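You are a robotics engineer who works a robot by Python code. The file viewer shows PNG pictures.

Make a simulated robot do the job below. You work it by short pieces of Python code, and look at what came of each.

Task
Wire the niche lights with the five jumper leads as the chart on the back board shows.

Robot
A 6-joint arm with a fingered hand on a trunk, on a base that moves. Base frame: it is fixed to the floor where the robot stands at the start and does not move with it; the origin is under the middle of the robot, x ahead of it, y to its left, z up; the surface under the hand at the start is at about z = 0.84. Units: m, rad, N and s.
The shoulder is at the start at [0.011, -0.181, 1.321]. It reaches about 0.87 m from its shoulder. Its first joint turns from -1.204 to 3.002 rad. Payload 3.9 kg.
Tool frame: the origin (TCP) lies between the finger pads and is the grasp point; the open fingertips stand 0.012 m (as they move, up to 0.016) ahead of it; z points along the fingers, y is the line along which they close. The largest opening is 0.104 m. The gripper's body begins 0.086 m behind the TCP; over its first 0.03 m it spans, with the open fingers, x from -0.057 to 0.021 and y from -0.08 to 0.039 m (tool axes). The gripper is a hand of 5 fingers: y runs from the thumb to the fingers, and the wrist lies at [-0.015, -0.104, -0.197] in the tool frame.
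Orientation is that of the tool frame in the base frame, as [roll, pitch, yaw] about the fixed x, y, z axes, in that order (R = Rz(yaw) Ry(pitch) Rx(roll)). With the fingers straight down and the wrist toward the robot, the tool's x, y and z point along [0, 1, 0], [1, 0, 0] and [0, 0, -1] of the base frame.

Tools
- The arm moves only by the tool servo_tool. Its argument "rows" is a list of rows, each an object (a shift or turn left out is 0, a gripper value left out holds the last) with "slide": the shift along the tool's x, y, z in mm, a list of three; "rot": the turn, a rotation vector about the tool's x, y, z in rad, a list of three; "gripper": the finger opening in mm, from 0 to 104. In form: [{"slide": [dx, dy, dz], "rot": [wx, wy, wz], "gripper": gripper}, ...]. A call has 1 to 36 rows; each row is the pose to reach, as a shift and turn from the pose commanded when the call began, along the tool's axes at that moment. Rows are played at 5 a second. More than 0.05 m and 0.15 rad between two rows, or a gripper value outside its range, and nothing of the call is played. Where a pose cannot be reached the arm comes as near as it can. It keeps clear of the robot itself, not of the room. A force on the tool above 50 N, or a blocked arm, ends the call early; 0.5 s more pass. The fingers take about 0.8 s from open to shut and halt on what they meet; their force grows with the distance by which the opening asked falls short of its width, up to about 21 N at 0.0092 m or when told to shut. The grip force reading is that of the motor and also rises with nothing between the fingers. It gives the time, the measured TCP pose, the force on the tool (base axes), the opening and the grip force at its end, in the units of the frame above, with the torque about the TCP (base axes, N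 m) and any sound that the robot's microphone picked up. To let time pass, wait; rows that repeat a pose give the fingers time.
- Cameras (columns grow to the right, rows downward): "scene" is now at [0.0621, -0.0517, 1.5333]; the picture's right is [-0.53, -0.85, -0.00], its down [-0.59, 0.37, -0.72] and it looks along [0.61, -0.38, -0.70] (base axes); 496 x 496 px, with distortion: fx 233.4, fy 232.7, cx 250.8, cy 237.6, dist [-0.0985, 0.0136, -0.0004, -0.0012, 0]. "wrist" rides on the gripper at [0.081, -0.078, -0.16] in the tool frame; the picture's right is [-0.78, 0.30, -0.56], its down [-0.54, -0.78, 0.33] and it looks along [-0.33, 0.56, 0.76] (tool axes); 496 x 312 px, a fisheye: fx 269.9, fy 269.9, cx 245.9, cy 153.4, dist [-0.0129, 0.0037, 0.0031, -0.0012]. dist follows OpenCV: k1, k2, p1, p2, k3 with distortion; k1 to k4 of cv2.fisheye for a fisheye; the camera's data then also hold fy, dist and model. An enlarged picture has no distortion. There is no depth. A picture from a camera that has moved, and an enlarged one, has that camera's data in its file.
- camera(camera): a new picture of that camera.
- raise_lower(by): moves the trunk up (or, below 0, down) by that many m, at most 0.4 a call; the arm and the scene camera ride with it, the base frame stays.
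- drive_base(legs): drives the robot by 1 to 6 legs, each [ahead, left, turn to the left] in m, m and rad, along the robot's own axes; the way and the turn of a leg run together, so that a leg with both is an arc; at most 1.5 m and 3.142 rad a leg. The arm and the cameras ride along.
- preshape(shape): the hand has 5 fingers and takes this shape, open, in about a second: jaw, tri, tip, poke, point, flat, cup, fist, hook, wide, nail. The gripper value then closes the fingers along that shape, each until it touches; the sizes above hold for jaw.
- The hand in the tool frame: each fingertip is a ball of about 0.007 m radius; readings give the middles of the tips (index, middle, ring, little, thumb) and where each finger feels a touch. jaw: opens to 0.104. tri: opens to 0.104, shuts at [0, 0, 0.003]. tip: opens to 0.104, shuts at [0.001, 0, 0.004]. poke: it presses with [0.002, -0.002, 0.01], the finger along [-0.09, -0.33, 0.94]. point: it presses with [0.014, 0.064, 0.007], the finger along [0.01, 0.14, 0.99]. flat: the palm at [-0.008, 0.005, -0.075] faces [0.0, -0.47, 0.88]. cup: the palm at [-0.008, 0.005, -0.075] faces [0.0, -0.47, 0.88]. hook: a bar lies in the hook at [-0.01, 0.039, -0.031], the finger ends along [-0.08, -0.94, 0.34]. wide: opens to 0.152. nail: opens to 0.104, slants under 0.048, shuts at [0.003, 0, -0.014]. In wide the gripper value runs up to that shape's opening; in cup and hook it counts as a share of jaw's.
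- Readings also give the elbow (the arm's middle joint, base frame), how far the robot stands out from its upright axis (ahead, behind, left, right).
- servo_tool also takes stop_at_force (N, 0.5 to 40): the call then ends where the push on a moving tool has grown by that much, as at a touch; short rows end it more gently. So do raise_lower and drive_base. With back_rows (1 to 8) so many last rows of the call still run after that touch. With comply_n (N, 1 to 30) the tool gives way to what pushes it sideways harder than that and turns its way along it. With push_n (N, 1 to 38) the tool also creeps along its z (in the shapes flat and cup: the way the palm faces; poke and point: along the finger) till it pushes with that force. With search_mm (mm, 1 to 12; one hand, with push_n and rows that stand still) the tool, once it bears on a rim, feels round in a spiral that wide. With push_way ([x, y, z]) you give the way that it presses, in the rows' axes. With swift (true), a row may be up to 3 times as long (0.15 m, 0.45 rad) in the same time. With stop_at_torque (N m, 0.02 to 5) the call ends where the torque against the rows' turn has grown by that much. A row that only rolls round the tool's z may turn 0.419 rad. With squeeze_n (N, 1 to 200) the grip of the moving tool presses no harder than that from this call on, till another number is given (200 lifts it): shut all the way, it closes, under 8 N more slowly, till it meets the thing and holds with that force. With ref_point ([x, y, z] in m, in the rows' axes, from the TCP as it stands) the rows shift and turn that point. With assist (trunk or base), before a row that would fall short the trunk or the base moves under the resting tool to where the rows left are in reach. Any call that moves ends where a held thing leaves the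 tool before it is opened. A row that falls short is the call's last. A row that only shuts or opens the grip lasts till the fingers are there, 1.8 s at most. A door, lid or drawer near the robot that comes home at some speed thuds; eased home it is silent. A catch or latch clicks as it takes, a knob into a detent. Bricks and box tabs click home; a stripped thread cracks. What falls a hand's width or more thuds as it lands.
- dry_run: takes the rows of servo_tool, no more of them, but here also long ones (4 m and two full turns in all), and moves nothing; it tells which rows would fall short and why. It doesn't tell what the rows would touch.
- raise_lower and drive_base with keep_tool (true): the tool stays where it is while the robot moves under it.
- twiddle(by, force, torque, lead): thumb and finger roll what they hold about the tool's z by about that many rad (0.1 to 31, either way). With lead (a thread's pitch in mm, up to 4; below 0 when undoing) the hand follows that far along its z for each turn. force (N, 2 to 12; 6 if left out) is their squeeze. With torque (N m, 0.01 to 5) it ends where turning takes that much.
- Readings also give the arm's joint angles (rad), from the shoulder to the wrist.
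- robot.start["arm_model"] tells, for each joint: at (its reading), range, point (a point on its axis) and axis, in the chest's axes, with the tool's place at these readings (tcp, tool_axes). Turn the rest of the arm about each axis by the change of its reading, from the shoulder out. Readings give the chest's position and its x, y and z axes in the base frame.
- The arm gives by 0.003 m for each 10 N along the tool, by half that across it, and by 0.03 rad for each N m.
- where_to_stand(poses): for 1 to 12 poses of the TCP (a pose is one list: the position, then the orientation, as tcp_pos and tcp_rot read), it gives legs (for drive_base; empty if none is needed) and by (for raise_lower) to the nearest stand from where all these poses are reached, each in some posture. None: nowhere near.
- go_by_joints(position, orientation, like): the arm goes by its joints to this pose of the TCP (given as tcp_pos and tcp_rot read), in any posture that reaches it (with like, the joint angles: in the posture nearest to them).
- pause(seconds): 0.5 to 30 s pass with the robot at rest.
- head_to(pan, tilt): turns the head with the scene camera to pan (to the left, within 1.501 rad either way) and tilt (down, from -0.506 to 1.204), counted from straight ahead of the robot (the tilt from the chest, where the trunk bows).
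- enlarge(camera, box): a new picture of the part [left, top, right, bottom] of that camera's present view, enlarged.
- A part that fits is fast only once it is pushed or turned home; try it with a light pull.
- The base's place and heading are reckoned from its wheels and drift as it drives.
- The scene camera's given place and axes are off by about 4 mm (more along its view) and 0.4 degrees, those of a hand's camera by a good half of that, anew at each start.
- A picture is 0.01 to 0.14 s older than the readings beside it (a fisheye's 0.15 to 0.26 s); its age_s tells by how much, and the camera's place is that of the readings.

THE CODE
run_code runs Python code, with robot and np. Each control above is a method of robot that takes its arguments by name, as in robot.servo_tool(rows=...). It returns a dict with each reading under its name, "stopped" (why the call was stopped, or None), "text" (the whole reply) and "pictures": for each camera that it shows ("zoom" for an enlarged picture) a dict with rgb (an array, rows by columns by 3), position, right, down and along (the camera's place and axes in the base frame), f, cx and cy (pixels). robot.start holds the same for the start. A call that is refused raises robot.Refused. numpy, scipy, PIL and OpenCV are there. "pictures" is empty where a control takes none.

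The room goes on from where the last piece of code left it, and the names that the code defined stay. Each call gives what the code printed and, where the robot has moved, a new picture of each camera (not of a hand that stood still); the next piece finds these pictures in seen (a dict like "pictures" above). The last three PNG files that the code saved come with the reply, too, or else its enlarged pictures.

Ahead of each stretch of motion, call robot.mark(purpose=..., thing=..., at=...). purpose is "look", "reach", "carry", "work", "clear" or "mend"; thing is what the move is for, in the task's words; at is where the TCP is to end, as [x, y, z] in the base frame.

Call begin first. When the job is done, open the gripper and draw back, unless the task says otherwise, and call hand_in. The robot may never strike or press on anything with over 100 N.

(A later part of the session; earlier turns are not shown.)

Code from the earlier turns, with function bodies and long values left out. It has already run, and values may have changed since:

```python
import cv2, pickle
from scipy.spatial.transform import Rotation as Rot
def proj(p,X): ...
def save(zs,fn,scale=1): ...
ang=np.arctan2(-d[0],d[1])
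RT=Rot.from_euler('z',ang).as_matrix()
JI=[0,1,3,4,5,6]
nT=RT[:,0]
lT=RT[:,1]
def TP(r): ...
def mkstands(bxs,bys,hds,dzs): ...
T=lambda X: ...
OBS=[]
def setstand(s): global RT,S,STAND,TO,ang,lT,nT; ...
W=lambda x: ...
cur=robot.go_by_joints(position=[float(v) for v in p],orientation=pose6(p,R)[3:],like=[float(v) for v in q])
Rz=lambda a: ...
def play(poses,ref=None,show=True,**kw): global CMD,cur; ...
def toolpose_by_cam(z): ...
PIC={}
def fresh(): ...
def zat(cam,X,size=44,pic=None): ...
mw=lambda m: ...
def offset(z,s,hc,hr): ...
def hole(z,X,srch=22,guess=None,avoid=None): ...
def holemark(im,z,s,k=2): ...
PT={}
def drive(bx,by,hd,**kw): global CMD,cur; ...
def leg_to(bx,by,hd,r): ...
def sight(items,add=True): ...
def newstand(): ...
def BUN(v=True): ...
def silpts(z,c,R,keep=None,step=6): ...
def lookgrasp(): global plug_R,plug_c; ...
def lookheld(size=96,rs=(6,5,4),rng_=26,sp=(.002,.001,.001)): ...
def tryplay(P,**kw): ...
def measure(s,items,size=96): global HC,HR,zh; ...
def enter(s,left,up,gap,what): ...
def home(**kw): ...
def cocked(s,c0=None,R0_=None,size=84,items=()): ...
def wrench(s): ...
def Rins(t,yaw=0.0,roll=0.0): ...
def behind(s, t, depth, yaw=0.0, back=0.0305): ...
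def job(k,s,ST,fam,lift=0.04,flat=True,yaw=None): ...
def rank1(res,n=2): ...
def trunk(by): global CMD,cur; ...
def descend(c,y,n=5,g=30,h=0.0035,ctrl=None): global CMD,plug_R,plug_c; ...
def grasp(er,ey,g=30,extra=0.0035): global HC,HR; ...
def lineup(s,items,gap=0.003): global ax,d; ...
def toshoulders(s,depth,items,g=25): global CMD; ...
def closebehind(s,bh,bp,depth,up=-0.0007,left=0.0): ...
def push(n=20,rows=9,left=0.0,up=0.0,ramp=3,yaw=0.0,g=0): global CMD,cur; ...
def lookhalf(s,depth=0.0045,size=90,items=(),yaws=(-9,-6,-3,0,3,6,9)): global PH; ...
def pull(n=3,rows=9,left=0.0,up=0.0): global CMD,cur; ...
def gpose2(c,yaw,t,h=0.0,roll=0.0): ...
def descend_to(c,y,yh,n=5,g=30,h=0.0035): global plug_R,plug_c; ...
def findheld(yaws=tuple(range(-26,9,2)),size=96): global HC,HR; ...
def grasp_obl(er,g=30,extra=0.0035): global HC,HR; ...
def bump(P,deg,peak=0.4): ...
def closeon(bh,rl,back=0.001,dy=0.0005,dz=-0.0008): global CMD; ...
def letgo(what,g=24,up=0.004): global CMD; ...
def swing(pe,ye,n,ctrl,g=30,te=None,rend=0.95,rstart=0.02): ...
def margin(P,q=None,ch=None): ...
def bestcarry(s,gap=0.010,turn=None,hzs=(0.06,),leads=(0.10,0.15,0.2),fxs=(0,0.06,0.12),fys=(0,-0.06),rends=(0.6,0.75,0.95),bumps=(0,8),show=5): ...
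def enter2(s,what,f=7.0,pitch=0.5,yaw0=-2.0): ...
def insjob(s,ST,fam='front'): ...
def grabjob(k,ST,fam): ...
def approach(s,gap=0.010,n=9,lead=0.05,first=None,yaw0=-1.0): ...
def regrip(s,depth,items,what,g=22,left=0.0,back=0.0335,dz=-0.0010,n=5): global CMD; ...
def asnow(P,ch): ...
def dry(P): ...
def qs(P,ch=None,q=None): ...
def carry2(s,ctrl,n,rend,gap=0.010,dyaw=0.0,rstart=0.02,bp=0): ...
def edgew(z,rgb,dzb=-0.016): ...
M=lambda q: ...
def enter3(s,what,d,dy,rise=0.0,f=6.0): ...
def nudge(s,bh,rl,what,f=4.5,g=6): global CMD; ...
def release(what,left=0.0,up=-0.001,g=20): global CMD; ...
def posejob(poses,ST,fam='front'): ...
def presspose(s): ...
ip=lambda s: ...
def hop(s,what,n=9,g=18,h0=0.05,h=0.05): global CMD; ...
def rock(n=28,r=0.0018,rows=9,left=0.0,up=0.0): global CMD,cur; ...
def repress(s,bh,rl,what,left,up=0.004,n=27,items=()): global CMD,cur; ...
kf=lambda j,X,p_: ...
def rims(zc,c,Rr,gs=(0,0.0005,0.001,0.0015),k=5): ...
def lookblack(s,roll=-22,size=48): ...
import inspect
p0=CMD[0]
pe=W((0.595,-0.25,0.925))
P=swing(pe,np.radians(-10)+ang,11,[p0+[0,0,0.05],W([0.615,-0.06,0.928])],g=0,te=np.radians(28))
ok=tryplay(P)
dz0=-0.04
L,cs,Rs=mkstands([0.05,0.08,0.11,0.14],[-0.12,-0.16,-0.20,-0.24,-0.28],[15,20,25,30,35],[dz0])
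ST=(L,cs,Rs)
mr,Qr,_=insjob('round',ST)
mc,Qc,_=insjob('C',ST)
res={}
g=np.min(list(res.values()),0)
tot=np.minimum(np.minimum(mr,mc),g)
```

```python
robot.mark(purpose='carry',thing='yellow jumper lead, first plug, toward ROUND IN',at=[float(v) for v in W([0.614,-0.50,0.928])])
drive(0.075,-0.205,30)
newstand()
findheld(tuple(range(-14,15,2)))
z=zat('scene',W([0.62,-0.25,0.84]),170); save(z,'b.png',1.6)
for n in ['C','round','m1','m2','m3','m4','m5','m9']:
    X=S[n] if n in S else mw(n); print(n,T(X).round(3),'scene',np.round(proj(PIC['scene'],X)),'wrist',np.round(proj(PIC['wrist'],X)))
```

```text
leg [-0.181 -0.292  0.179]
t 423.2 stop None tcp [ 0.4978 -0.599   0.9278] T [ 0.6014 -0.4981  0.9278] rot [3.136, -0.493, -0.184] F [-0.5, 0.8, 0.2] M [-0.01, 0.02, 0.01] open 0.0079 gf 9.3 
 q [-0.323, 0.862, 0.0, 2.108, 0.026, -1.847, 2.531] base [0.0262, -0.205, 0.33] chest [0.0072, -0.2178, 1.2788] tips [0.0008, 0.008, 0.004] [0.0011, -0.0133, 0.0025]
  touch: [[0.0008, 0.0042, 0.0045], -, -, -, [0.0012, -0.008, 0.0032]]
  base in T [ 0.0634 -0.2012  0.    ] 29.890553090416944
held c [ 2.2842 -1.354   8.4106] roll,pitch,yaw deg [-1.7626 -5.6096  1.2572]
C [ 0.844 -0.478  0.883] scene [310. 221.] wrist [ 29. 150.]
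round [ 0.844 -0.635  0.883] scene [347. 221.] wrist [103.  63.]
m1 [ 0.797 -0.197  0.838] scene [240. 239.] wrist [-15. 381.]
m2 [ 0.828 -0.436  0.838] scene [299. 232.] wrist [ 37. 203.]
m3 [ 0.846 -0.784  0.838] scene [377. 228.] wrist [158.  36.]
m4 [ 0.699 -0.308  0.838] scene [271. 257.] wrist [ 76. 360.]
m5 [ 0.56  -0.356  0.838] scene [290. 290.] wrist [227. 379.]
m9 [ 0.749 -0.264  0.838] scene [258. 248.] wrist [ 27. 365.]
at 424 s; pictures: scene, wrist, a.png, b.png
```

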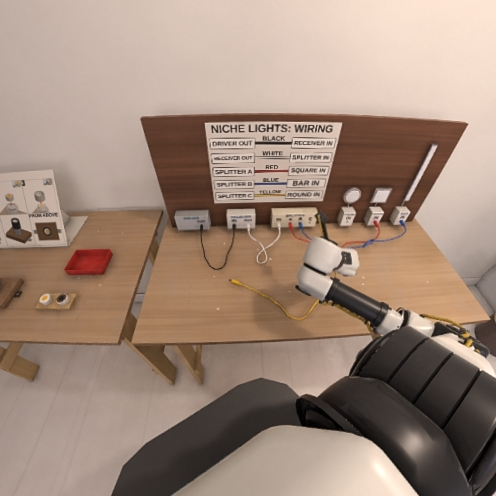

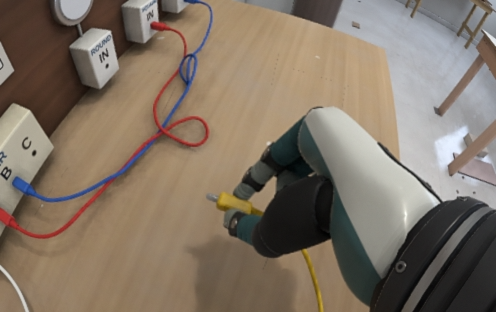

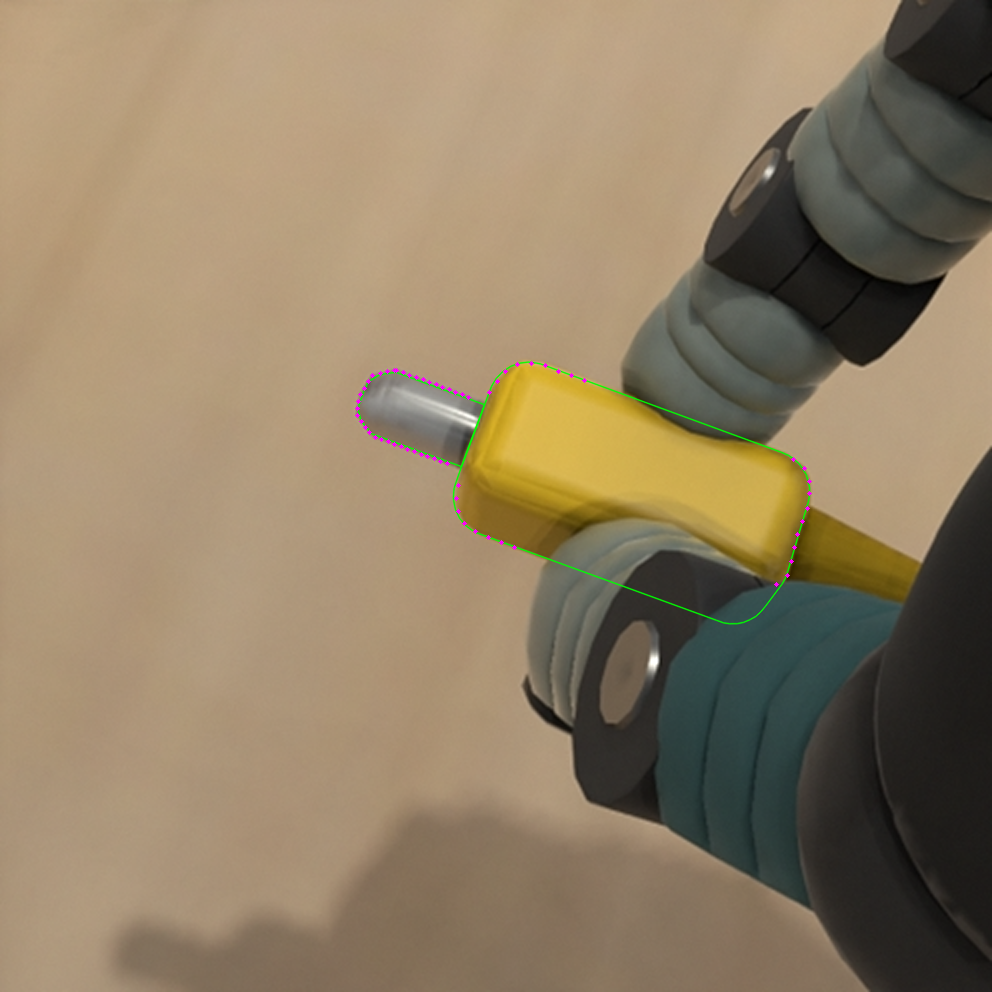

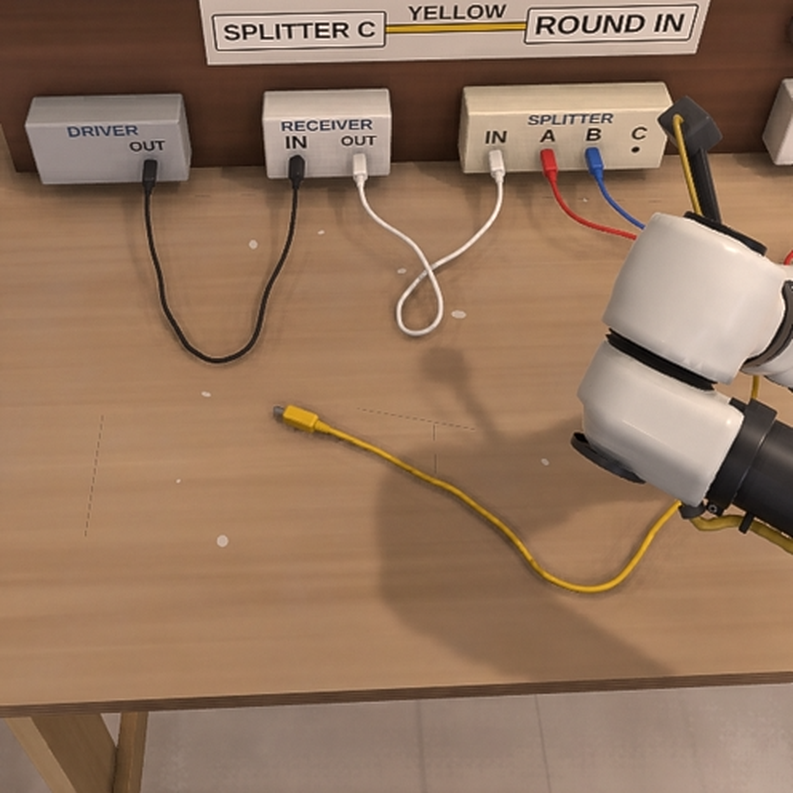

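```python
n0=len(OBS)
s1=sight([('wrist','C'),('wrist','round'),('scene','C'),('scene','round'),('scene','m1'),('scene','m4'),('scene','m5')]); save(s1,'a.png',1.5)
BUN(); print({k:T(S[k]).round(4) for k in ('C','round')})
z=zat('wrist',W([0.74,-0.62,0.86]),140); save(z,'b.png',1.5)
```

```text
cost 134.1 n 187 maxres mm 0.37 sz 0.8834+-0.0009 zt 0.8384 sy [-0.0496 -0.1777 -0.2317 -0.3517 -0.3977 -0.4378 -0.4778 -0.6349 -0.7549 -0.875 ]
 stand [-0.0032  0.004  -0.1898] cams [[ 0.5414 -5.3223 -0.6875 -3.1424  1.1033  2.6397]
 [-0.8779 -0.1738 -2.9874  1.9245  0.173   1.5282]] max view [1.2777 1.41   1.0417 1.9426 4.2157 7.0196]
{'C': array([ 0.8445, -0.4778,  0.8834]), 'round': array([ 0.8445, -0.6349,  0.8834])}
at 424 s; pictures: a.png, b.png
```

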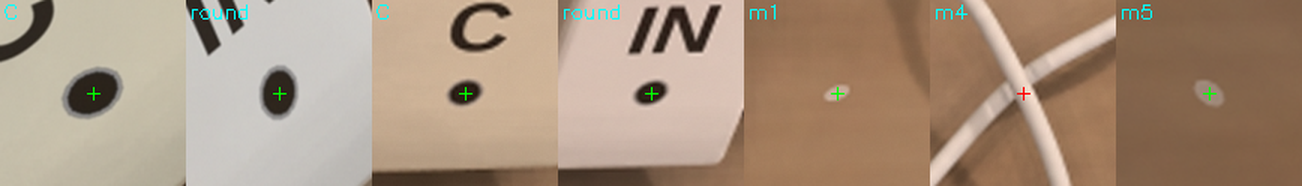

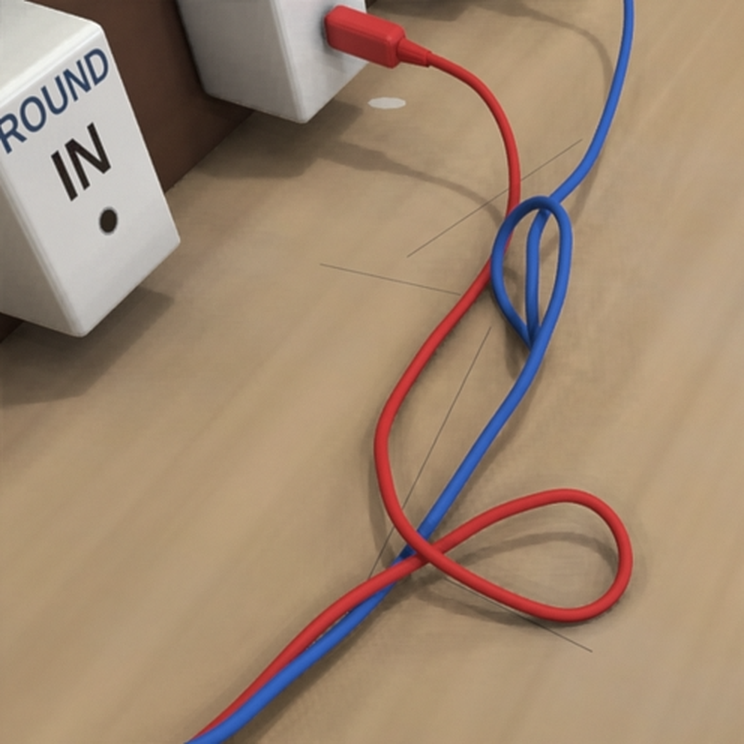

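```python
fresh(); CMD=toolpose_by_cam(PIC['wrist'])
P=approach('round',0.010,12,lead=0.04,first=RT@np.array([0.11,-0.10,0.022]))
print(np.array([T(p[0]) for p in P]).round(3)); print(margin(P),dry(P)); print(qs(P))
if margin(P)[0]>0.03:
    robot.mark(purpose='carry',thing='yellow jumper lead, first plug, to ROUND IN',at=[float(v) for v in P[-1][0]])
    if tryplay(P):
        findheld(tuple(range(-14,15,2)))
        fresh()
        for n in ['C','m3','m2']:
            X=S[n] if n in S else mw(n); print(n,np.round(proj(PIC['wrist'],X)))
```

```text
[[ 0.618 -0.508  0.929]
 [ 0.637 -0.525  0.931]
 [ 0.66  -0.545  0.932]
 [ 0.684 -0.566  0.93 ]
 [ 0.709 -0.586  0.924]
 [ 0.732 -0.603  0.917]
 [ 0.752 -0.617  0.909]
 [ 0.769 -0.626  0.901]
 [ 0.783 -0.632  0.895]
 [ 0.794 -0.634  0.891]
 [ 0.802 -0.635  0.889]
 [ 0.807 -0.636  0.888]]
(np.float64(0.1932343642273), np.float64(0.15555103709441354)) every row is in reach
[[-0.36  0.97  2.07  0.13 -1.78  2.61]
 [-0.37  1.06  2.01  0.22 -1.71  2.65]
 [-0.35  1.11  1.92  0.27 -1.63  2.64]
 [-0.27  1.08  1.8   0.26 -1.57  2.54]
 [-0.16  1.01  1.65  0.21 -1.52  2.42]
 [-0.03  0.95  1.49  0.16 -1.45  2.31]
 [ 0.08  0.89  1.34  0.1  -1.38  2.22]
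 [ 0.19  0.84  1.2   0.05 -1.32  2.15]
 [ 0.29  0.8   1.07 -0.   -1.26  2.1 ]
 [ 0.36  0.78  0.97 -0.04 -1.21  2.07]
 [ 0.42  0.76  0.89 -0.07 -1.18  2.05]
 [ 0.45  0.75  0.84 -0.09 -1.15  2.04]]
margins [0.23, 0.19, 0.2, 0.27, 0.38, 0.48, 0.55, 0.58, 0.56, 0.54, 0.5, 0.48] end q [ 0.45  0.75  0.    0.84 -0.09 -1.15  2.04] step 0.033 0.006
t 426.4 stop None tcp [ 0.6717 -0.7726  0.8902] T [ 0.8093 -0.6353  0.8902] rot [-3.14, -0.486, -0.231] F [0.0, 1.2, -0.6] M [-0.04, -0.01, 0.03] open 0.0074 gf 9.3 
 q [0.442, 0.756, 0.0, 0.887, -0.086, -1.187, 2.042] base [0.0263, -0.205, 0.33] chest [0.0073, -0.2175, 1.2786] tips [0.0008, 0.008, 0.004] [0.0017, -0.0133, 0.002]
  touch: [[0.0006, 0.0051, 0.0038], -, -, -, [0.0019, -0.0069, 0.0033]] | joints allow a turn about the tool's z of: [0.524, -1.396]
  err mm [2.7235 0.2998 2.3038] mrad [ 1.5145  2.6333 -1.0527]
held c [ 3.6028 -1.0254  7.7572] roll,pitch,yaw deg [-1.837  -4.8626 -3.8568]
C [124. 391.]
m3 [239.  99.]
m2 [146. 423.]
at 426 s; pictures: scene, wrist, a.png
```

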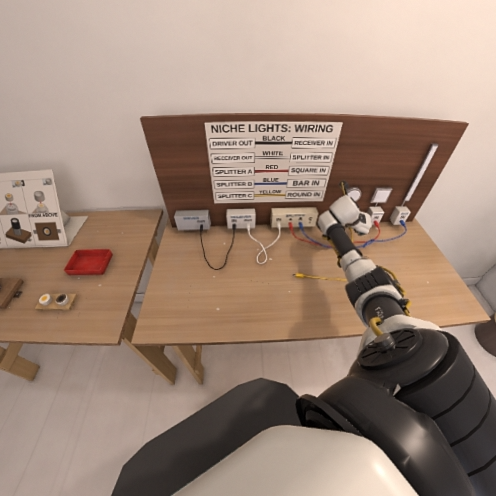

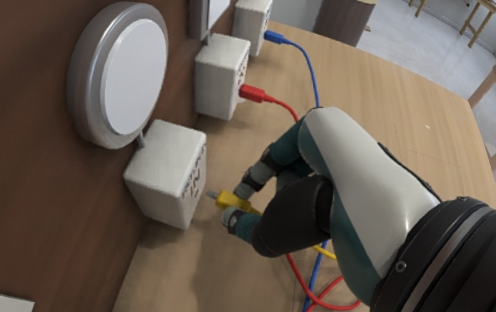

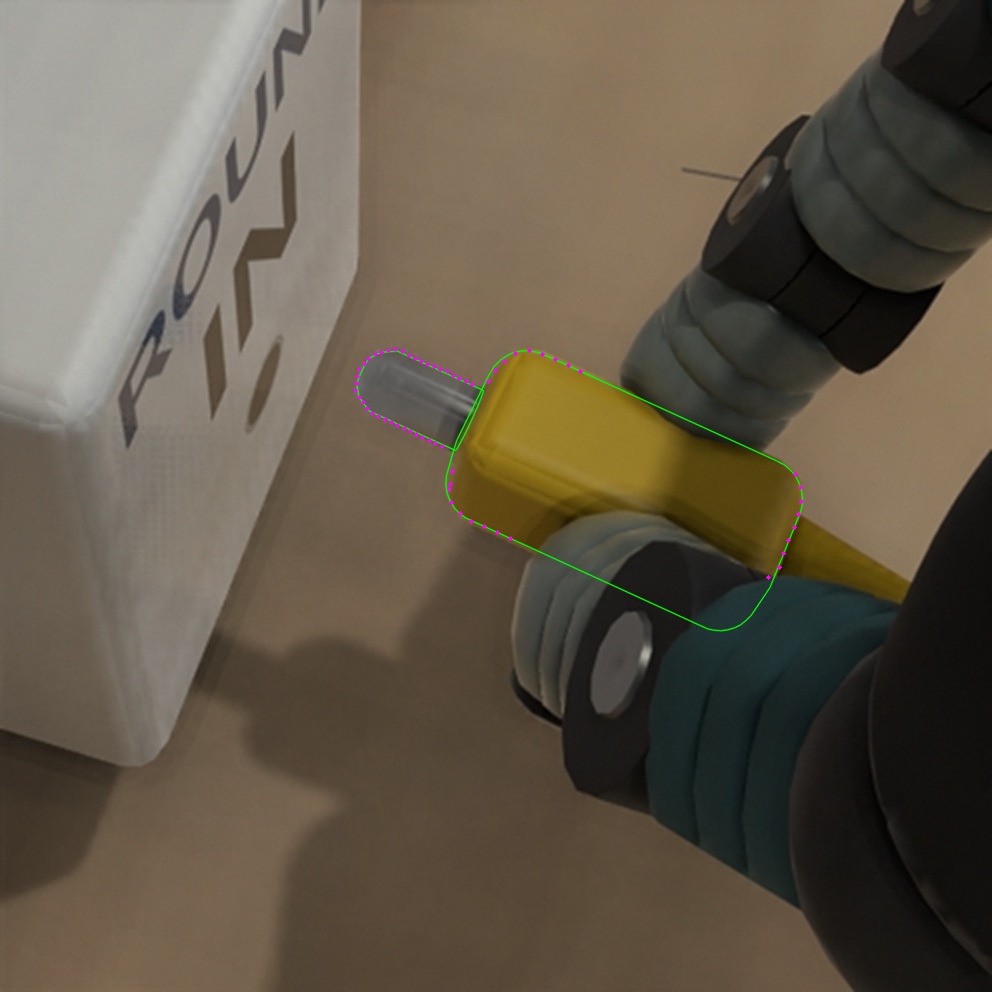

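```python
d,ax=measure('round',['m3']); print(d*1000,ax)
```

```text
cost 134.4 n 188 maxres mm 0.37 sz 0.8834+-0.0009 zt 0.8384 sy [-0.0496 -0.1777 -0.2317 -0.3517 -0.3977 -0.4378 -0.4778 -0.6348 -0.7548 -0.8749]
 stand [-0.0034  0.0042 -0.1897] cams [[ 0.5884 -5.3493 -0.6886 -3.1811  1.0362  2.623 ]
 [-0.8718 -0.1865 -3.0005  1.9115  0.1621  1.5012]] max view [1.2761 1.4128 1.0284 1.9339 4.2072 7.0214]
held c [ 3.6953 -1.1565  7.4587] tip [24.1821 -0.0261 15.3968] roll,pitch,yaw deg [-2.6936 -6.811  -2.9662]
hole - tip (ahead,left,up) mm [ 7.2838  1.8965 -3.7239] plug axis yaw,pitch-up deg [-5.3463  6.6335]
[ 7.2838  1.8965 -3.7239] [ 0.989  -0.0926  0.1155]
at 426 s; pictures: a.png
```

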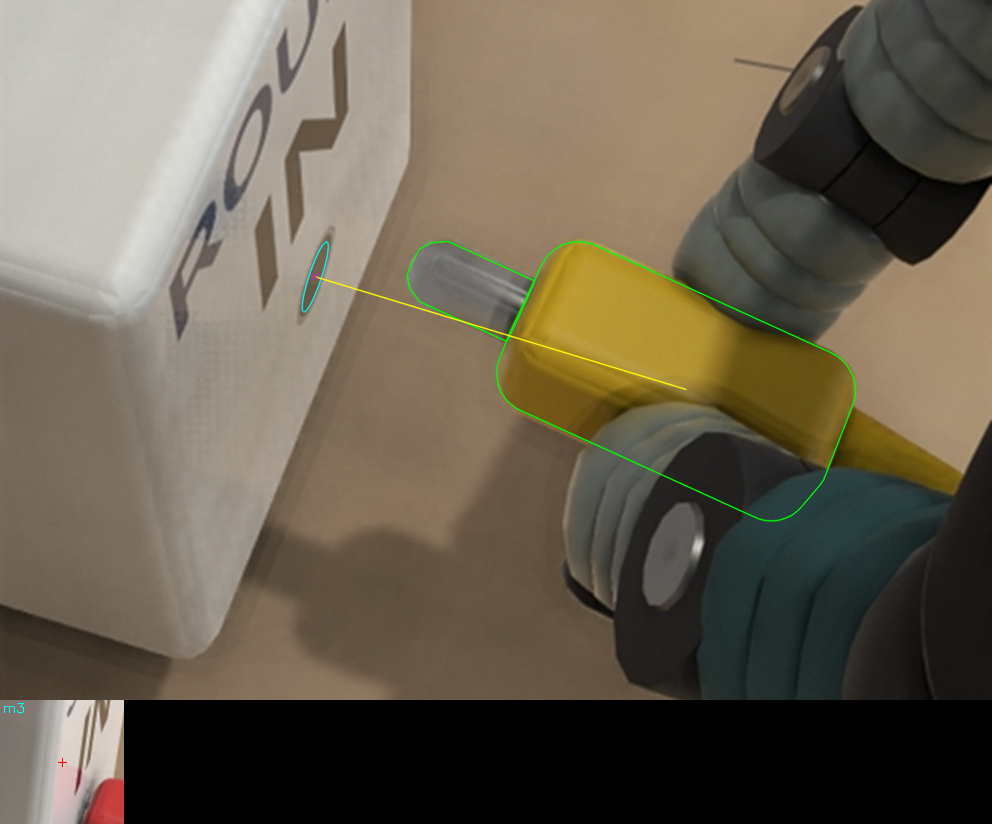

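```python
for it in range(3):
    zh,hc,hr,im=lookheld(96,sp=(.002,.001,.0007)); HC,HR=hc,hr
    d,ax=offset(zh,'round',hc,hr)
print(cur['fingertips'][0],cur['fingertips'][4])
```

```text
held c [ 3.7319 -1.1912  7.385 ] tip [24.2618 -0.1072 15.2173] roll,pitch,yaw deg [-3.0177 -7.1091 -2.8463]
hole - tip (ahead,left,up) mm [ 7.2938  1.8152 -3.92  ] plug axis yaw,pitch-up deg [-5.227   6.9319]
held c [ 3.7434 -1.208   7.358 ] tip [24.2723 -0.1173 15.1922] roll,pitch,yaw deg [-3.0732 -7.1035 -2.8635]
hole - tip (ahead,left,up) mm [ 7.2958  1.805  -3.947 ] plug axis yaw,pitch-up deg [-5.2442  6.9262]
held c [ 3.7521 -1.2288  7.3268] tip [24.2696 -0.114  15.1873] roll,pitch,yaw deg [-3.2411 -7.0285 -2.9267]
hole - tip (ahead,left,up) mm [ 7.3006  1.8082 -3.9501] plug axis yaw,pitch-up deg [-5.3072  6.8511]
[0.0008, 0.008, 0.004] [0.0017, -0.0133, 0.002]
at 426 s; pictures: 1296_zoom.png, 1297_zoom.png, 1298_zoom.png
```

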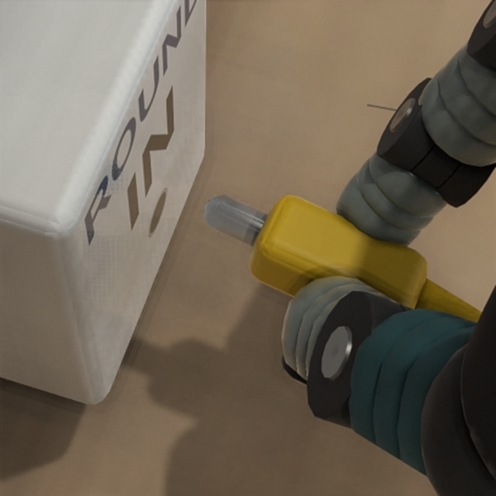

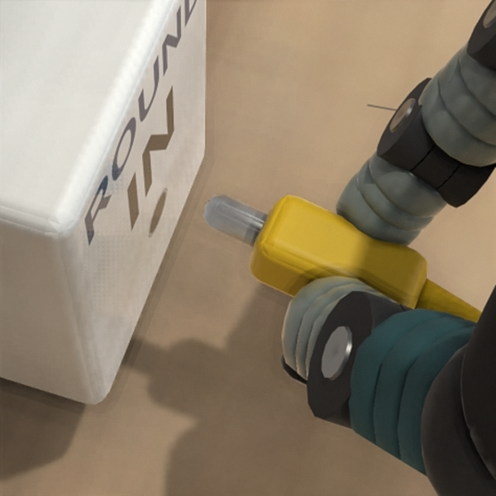

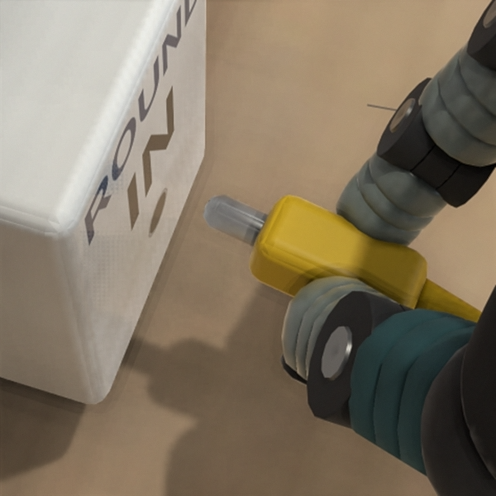

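```python
what='yellow jumper lead into ROUND IN'
r=enter2('round',what,f=6.5,pitch=0.65,yaw0=-1.5)
```

```text
t 428.9 stop stopped in row 10: the force on the tool changed by as much as was asked; the commanded pose now lies on the row's line, as far along as the tool got tcp [ 0.681  -0.7751  0.8872] T [ 0.8191 -0.6363  0.8872] rot [3.141, -0.411, -0.164] F [-3.7, 0.4, 0.8] M [0.02, 0.02, 0.01] open 0.0055 gf 20.9 
 q [0.571, 0.737, 0.0, 0.728, -0.101, -1.131, 1.887] base [0.0263, -0.205, 0.33] chest [0.0069, -0.2181, 1.2781] tips [0.0008, 0.008, 0.004] [-0.0012, -0.0113, 0.0019]
  touch: [[0.0008, 0.0057, 0.0037], -, -, -, [-0.0007, -0.007, 0.003]] | joints allow a turn about the tool's z of: [0.175, -1.396] | stopped in row 10: the force on the tool changed by as much as was asked; the commanded pose now lies on the row's line, as far along as the tool got
  err mm [-4.7108 -0.3123  1.0436] mrad [-2.6378 -0.0723 -1.4018]
moved [ 9.6046 -0.7011 -3.    ] F [-3.709 -0.305  0.8  ]
in tool [ 1.2935 -1.278   6.993 ] [-1.6571 -4.0442  7.3493] axis yaw,pitch [ 8.7488 -0.3155] centre - hole (T) mm [-21.8198   0.6527  -2.0954]
at 429 s; pictures: scene, wrist, a.png
```

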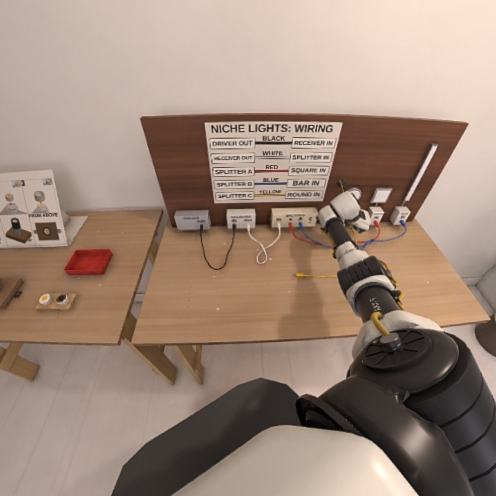

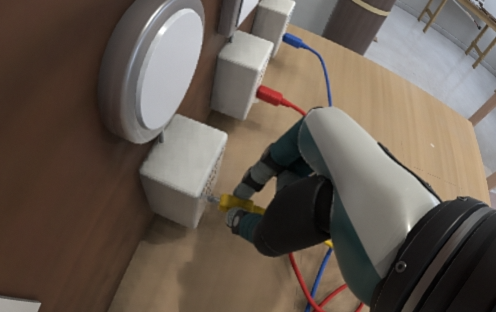

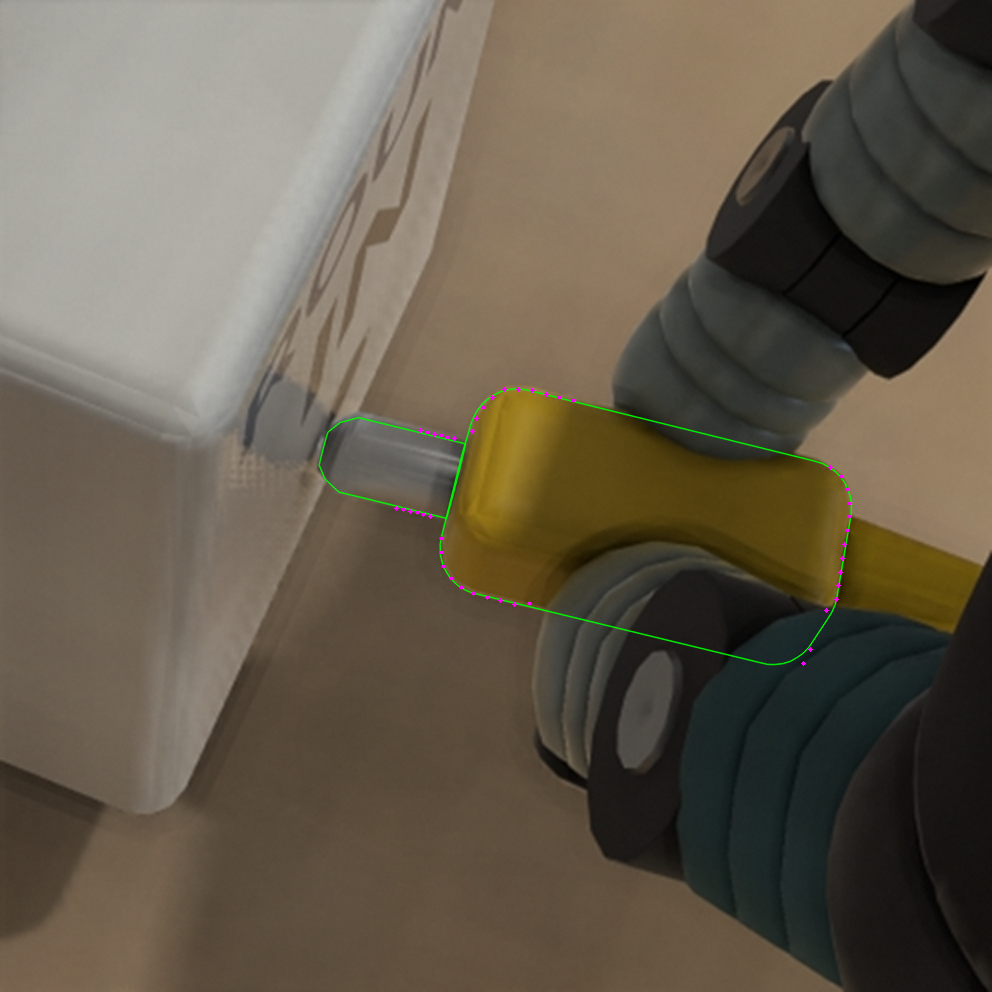

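```python
zs=zat('scene',S['round']-0.015*nT,50); zw=zat('wrist',S['round']-0.008*nT,50)
im=holemark(cv2.resize(zw['rgb'],None,fx=2,fy=2,interpolation=cv2.INTER_CUBIC),zw,'round')
save([zs],'b.png',1.5); save(im,'a.png')
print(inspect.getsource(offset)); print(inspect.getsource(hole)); print(OBS[-1])
```

```text
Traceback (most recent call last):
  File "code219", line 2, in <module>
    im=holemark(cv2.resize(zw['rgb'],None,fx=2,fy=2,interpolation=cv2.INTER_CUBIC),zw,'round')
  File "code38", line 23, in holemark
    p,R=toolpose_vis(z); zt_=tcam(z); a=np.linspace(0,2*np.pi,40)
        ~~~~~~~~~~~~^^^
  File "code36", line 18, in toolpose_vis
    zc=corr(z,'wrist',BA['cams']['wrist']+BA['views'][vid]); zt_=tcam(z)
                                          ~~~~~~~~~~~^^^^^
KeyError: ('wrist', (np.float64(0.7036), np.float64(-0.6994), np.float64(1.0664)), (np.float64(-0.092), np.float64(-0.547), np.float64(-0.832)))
at 429 s; pictures: 1304_zoom.png, 1305_zoom.png
```

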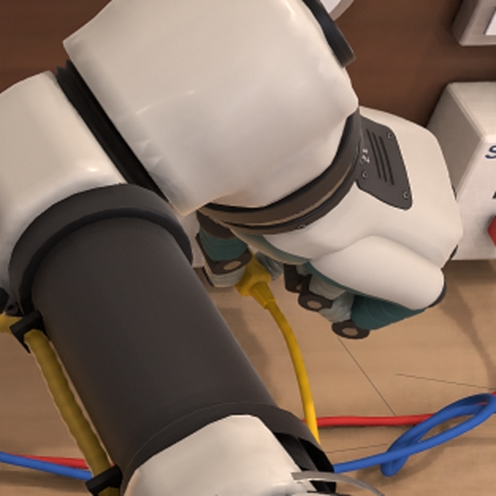

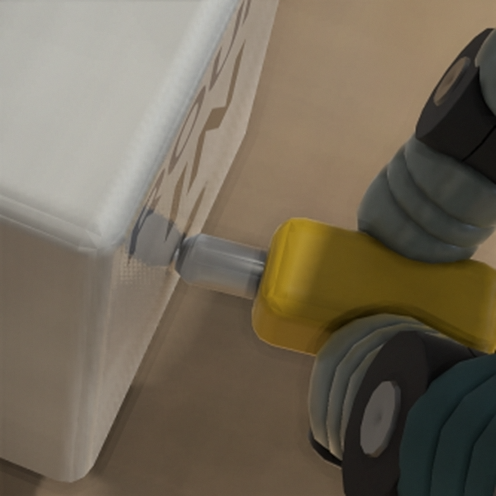

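```python
print(OBS[-1] if not isinstance(OBS[-1],dict) else {k:v for k,v in OBS[-1].items() if k not in('z',)}.keys())
fresh(); p0,R0c=toolpose_by_cam(PIC['wrist']); CMD=(p0,R0c)
cen=p0+R0c@r[0]
Rn=Rot.from_rotvec(-lT*np.radians(2.5)).as_matrix()@Rz(np.radians(-2.0))@R0c
pe=cen+RT@np.array([-0.005,-0.0008,0.0012])-Rn@r[0]
robot.mark(purpose='mend',thing=what,at=[float(v) for v in pe])
play([(p0-0.002*nT,R0c,0),(pe,Rn,0),(pe,Rn,0)])
findheld(tuple(range(-14,15,2)))
d,ax=measure('round',['m3'])
```

```text
(6, 'wrist', ('wrist', (np.float64(0.6856), np.float64(-0.6959), np.float64(1.0688)), (np.float64(-0.068), np.float64(-0.553), np.float64(-0.83))), {'position': array([ 0.6856, -0.6959,  1.0688]), 'right': array([-0.9891, -0.0716,  0.1288]), 'down': array([-0.1306,  0.8298, -0.5425]), 'along': array([-0.068 , -0.5534, -0.8301]), 'f': 1299.9, 'cx': 398.8, 'cy': 16.7, 'age_s': 0.171}, 'round', np.float64(157.18745442340122), np.float64(212.9496349975056))
t 430.7 stop None tcp [ 0.6765 -0.7738  0.8882] T [ 0.8144 -0.6358  0.8882] rot [3.138, -0.452, -0.195] F [0.7, -0.2, 0.6] M [-0.01, -0.01, 0.01] open 0.007 gf 9.1 
 q [0.494, 0.747, 0.0, 0.824, -0.091, -1.162, 1.97] base [0.0263, -0.205, 0.33] chest [0.0082, -0.2174, 1.2785] tips [0.0017, 0.0086, 0.0038] [0.0028, -0.0123, 0.0017]
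  touch: [[0.0012, 0.0041, 0.0039], -, -, -, [0.0023, -0.0066, 0.0029]] | joints allow a turn about the tool's z of: [0.349, -1.396]
  err mm [ 0.9906  0.3947 -0.0367] mrad [-5.4264  3.4188  3.2587]
held c [ 3.7296 -1.6271  6.513 ] roll,pitch,yaw deg [-2.2496 -5.0657 -4.107 ]
cost 136.0 n 189 maxres mm 0.37 sz 0.8834+-0.0009 zt 0.8384 sy [-0.0496 -0.1777 -0.2317 -0.3517 -0.3977 -0.4378 -0.4778 -0.6348 -0.7548 -0.875 ]
 stand [-0.0034  0.0042 -0.1902] cams [[ 0.5297 -5.3648 -0.6881 -3.1716  1.1522  2.7304]
 [-0.9043 -0.1948 -3.0038  1.9092  0.2645  1.6029]] max view [1.2772 1.4088 1.0437 1.9239 4.2058 7.0222]
held c [ 3.743  -1.5823  6.6561] tip [24.1632 -0.1903 14.7233] roll,pitch,yaw deg [-3.0209 -6.43   -3.6506]
hole - tip (ahead,left,up) mm [ 2.6613  0.2005 -0.9566] plug axis yaw,pitch-up deg [-3.9682  4.2362]
at 431 s; pictures: scene, wrist, a.png
```

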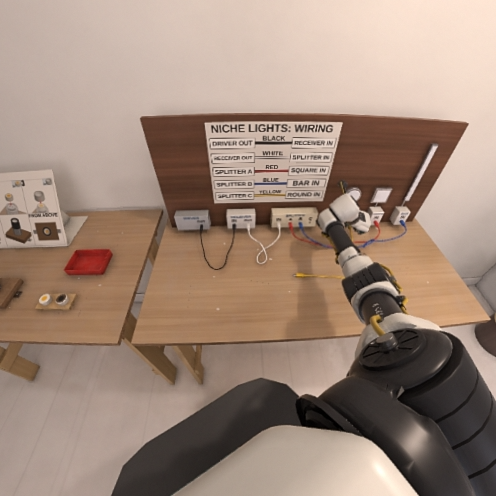

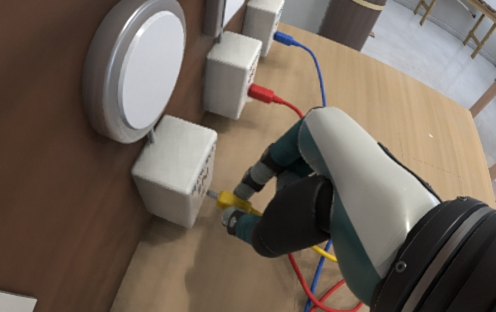

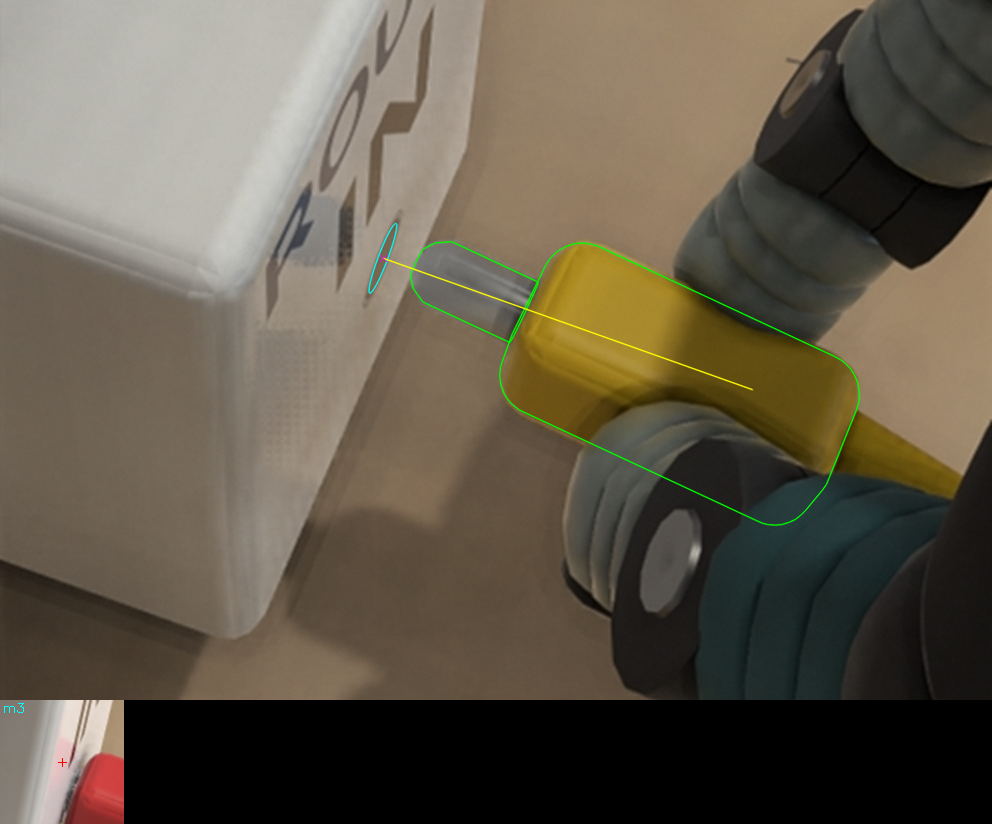

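```python
fresh(); CMD=toolpose_by_cam(PIC['wrist']); print('cam pose',T(CMD[0]),'reading',T(TP(cur)[0]))
p0,R0c=CMD
P=[(p0+RT@np.array([x,0.0005*min(1,(i+1)/2),-0.0002]),R0c,0) for i,x in enumerate(np.arange(0.001,0.0115,0.001))]
robot.mark(purpose='work',thing=what,at=[float(v) for v in P[-1][0]])
pb=TP(cur)[0]; play(P,stop_at_force=4.0); print('moved',RT.T@(TP(cur)[0]-pb)*1000,'F',RT.T@cur['wrist_force'])
r=cocked('round'); print('cam pose',T(toolpose_by_cam(PIC['wrist'])[0]))
```

```text
cam pose [ 0.8132 -0.6358  0.8874] reading [ 0.8147 -0.6354  0.8882]
t 433.3 stop stopped in row 10: the force on the tool changed by as much as was asked; the commanded pose now lies on the row's line, as far along as the tool got tcp [ 0.6826 -0.7758  0.8886] T [ 0.8211 -0.6362  0.8886] rot [3.137, -0.455, -0.195] F [-3.0, -0.6, 0.1] M [0.0, 0.01, -0.03] open 0.006 gf 20.5 
 q [0.548, 0.733, 0.0, 0.75, -0.122, -1.129, 1.957] base [0.0263, -0.205, 0.33] chest [0.0079, -0.2174, 1.2784] tips [0.0017, 0.0086, 0.0038] [0.0008, -0.012, 0.0021]
  touch: [[0.0014, 0.0052, 0.004], -, -, -, [0.0, -0.0071, 0.002]] | joints allow a turn about the tool's z of: [0.349, -1.396] | stopped in row 10: the force on the tool changed by as much as was asked; the commanded pose now lies on the row's line, as far along as the tool got
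  err mm [-3.1453 -0.9346  1.4033] mrad [-1.6072 -5.2318 -0.583 ]
moved [ 6.3681 -0.8107  0.4   ] F [-2.8325 -1.1563  0.1   ]
in tool [ 2.3841 -1.3099  6.4563] [-0.2664 -5.1354 -0.7854] axis yaw,pitch [-1.1594  3.0236] centre - hole (T) mm [-20.4859   2.4343  -0.3289]
cam pose [ 0.819  -0.6337  0.8879]
at 433 s; pictures: scene, wrist, a.png
```

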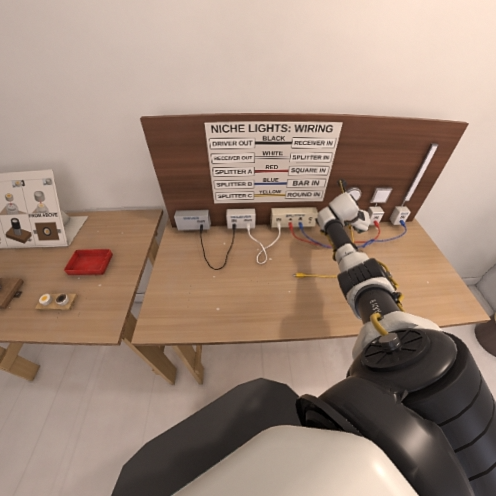

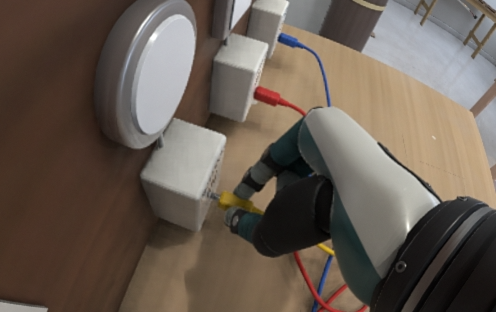

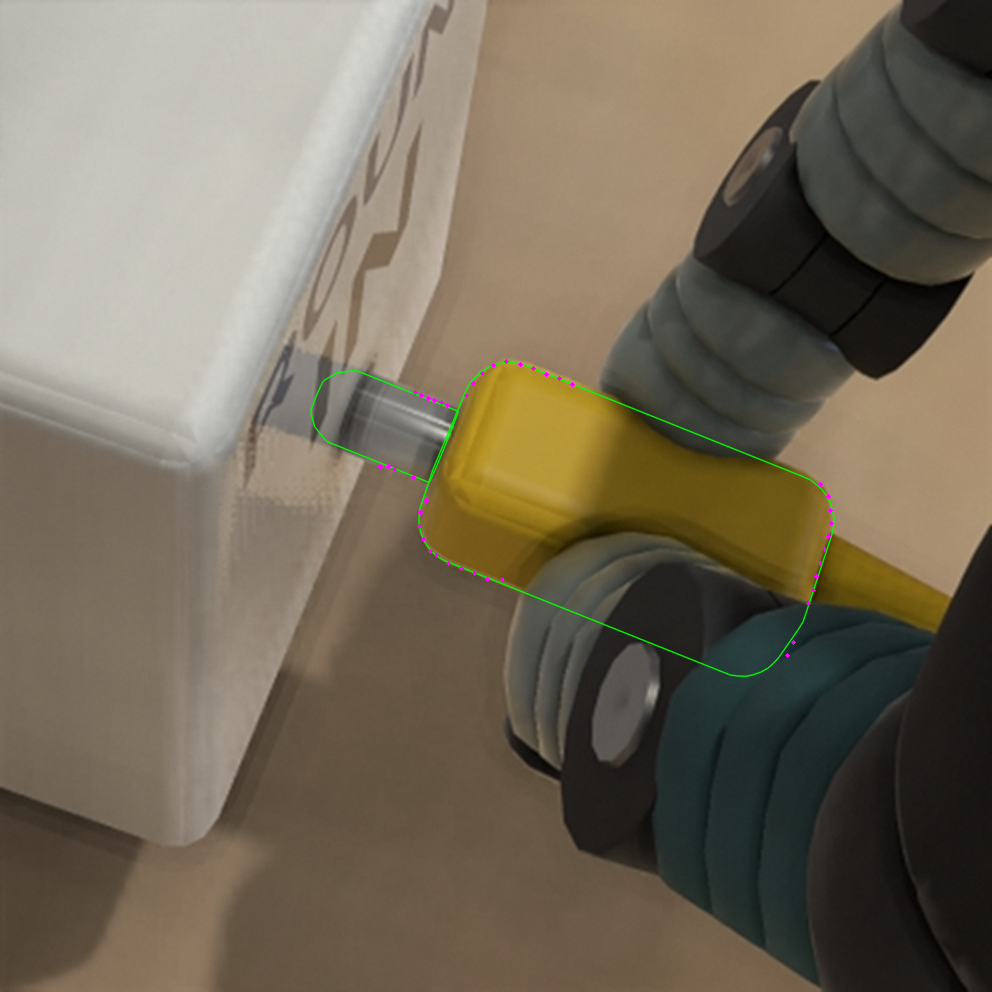

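```python
p0,R0c=CMD
P=[(p0+RT@np.array([x,0.0003,0.0003]),R0c,0) for i,x in enumerate(np.arange(0.001,0.0065,0.001))]
pb=TP(cur)[0]; play(P,stop_at_force=3.5); print('moved',RT.T@(TP(cur)[0]-pb)*1000,'F',RT.T@cur['wrist_force'])
r=cocked('round'); print('cam pose',T(toolpose_by_cam(PIC['wrist'])[0]))
```

```text
t 434.6 stop stopped in row 4: the force on the tool changed by as much as was asked; the commanded pose now lies on the row's line, as far along as the tool got tcp [ 0.6851 -0.7751  0.8894] T [ 0.8234 -0.6351  0.8894] rot [3.14, -0.452, -0.198] F [-3.9, -1.1, -0.3] M [0.0, 0.0, -0.01] open 0.006 gf 20.8 
 q [0.564, 0.731, 0.0, 0.733, -0.127, -1.122, 1.951] base [0.0262, -0.205, 0.33] chest [0.0075, -0.2163, 1.279] tips [0.0017, 0.0086, 0.0038] [0.0004, -0.011, 0.0017]
  touch: [[0.0007, 0.0043, 0.0038], -, -, -, [0.0003, -0.0077, 0.0025]] | joints allow a turn about the tool's z of: [0.175, -1.396] | stopped in row 4: the force on the tool changed by as much as was asked; the commanded pose now lies on the row's line, as far along as the tool got
  err mm [-3.6774  0.86    0.5   ] mrad [ 2.7156  2.9829 -1.6857]
moved [2.3226 1.16   0.8   ] F [-3.6217 -1.8175 -0.3   ]
in tool [ 2.0364 -1.4367  6.0695] [-0.4604 -4.857   0.4504] axis yaw,pitch [0.0461 2.7836] centre - hole (T) mm [-19.0958   1.1783  -0.2909]
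cam pose [ 0.8209 -0.6351  0.8877]
at 435 s; pictures: scene, wrist, a.png
```

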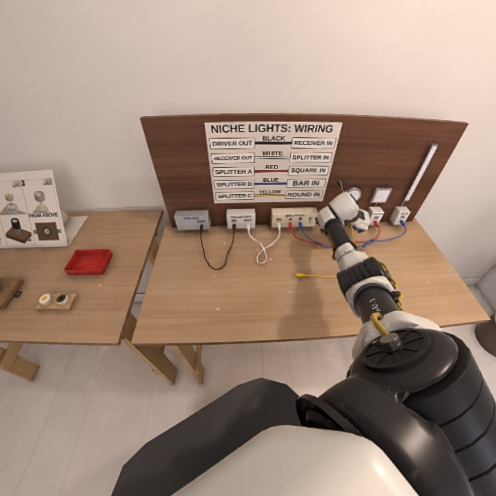

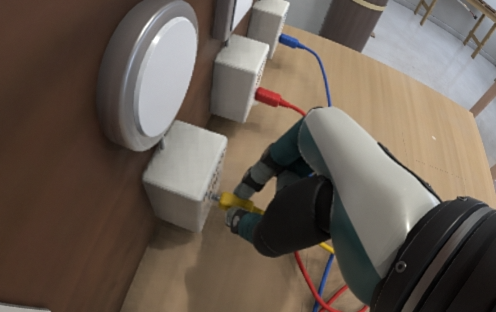

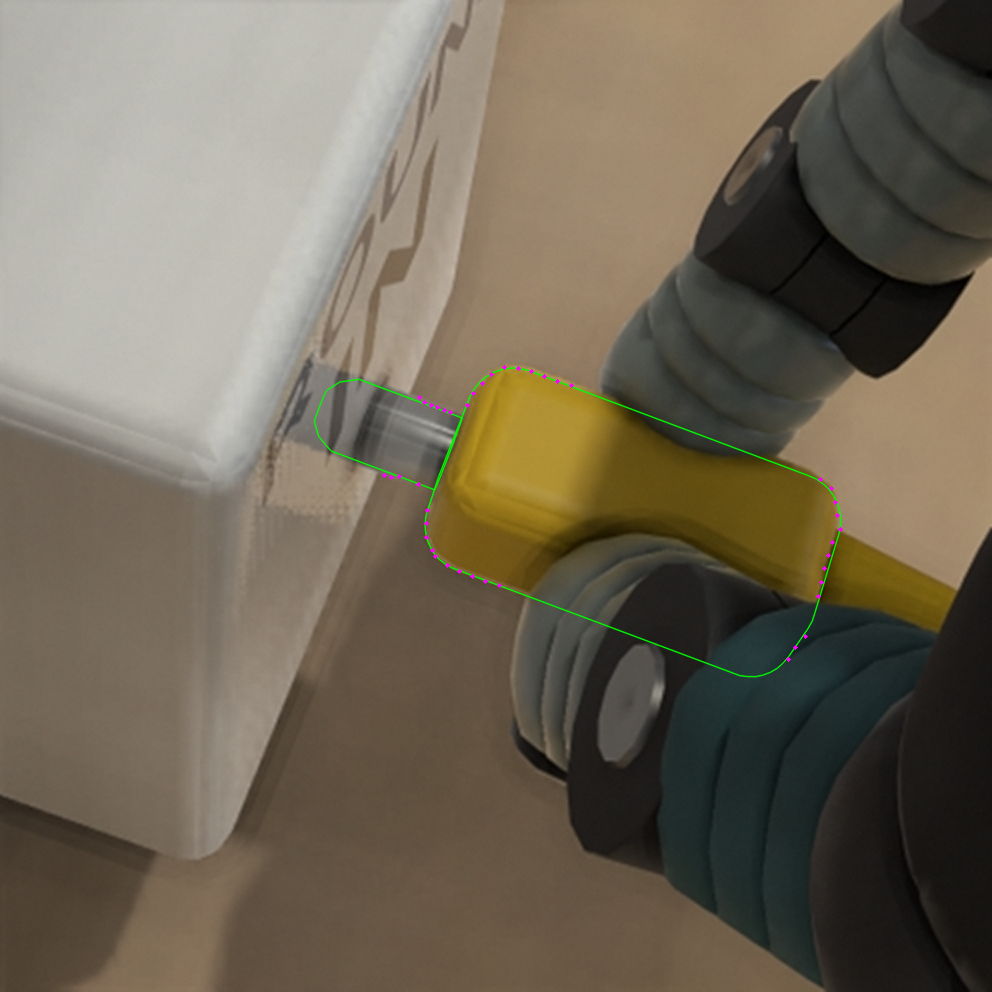

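```python
res=regrip('round',0.003,(),what,g=22)
if res: bh,rl=res
for n in ['C','m3','m2']:
    X=S[n] if n in S else mw(n); print(n,np.round(proj(PIC['wrist'],X)))
```

```text
margins [0.37, 0.45, 0.54, 0.61, 0.51, 0.41] end q [ 0.1   0.79  0.    1.05 -0.27 -0.88  2.59] step 0.006 0.114
t 437.7 stop None tcp [ 0.6651 -0.7717  0.8878] T [ 0.8031 -0.6355  0.8878] rot [-3.137, -0.871, -0.193] F [0.1, -0.2, 0.2] M [0.01, 0.0, 0.02] open 0.0235 gf 0.0 
 q [0.091, 0.796, 0.0, 1.094, -0.257, -0.915, 2.588] base [0.0263, -0.205, 0.33] chest [0.0076, -0.2164, 1.279] tips [-0.0002, 0.0184, 0.0039] [0.0005, -0.0193, 0.0031]
  joints allow a turn about the tool's z of: [1.745, -0.873]
  err mm [2.738  0.5382 1.869 ] mrad [2.9574 1.6605 0.7133]
plug centre - hole [-17.2629   1.4747   0.1685] yaw,pitch [-1.4924  1.4501] 
 relief - hole [-36.2504   1.9694  -0.3123] balls - hole [-36.6691   1.4945  -0.3293] by reading [-38.6242  -0.2035  -0.7708]
C [121. 381.]
m3 [256. 109.]
m2 [156. 424.]
at 438 s; pictures: scene, wrist, a.png
```

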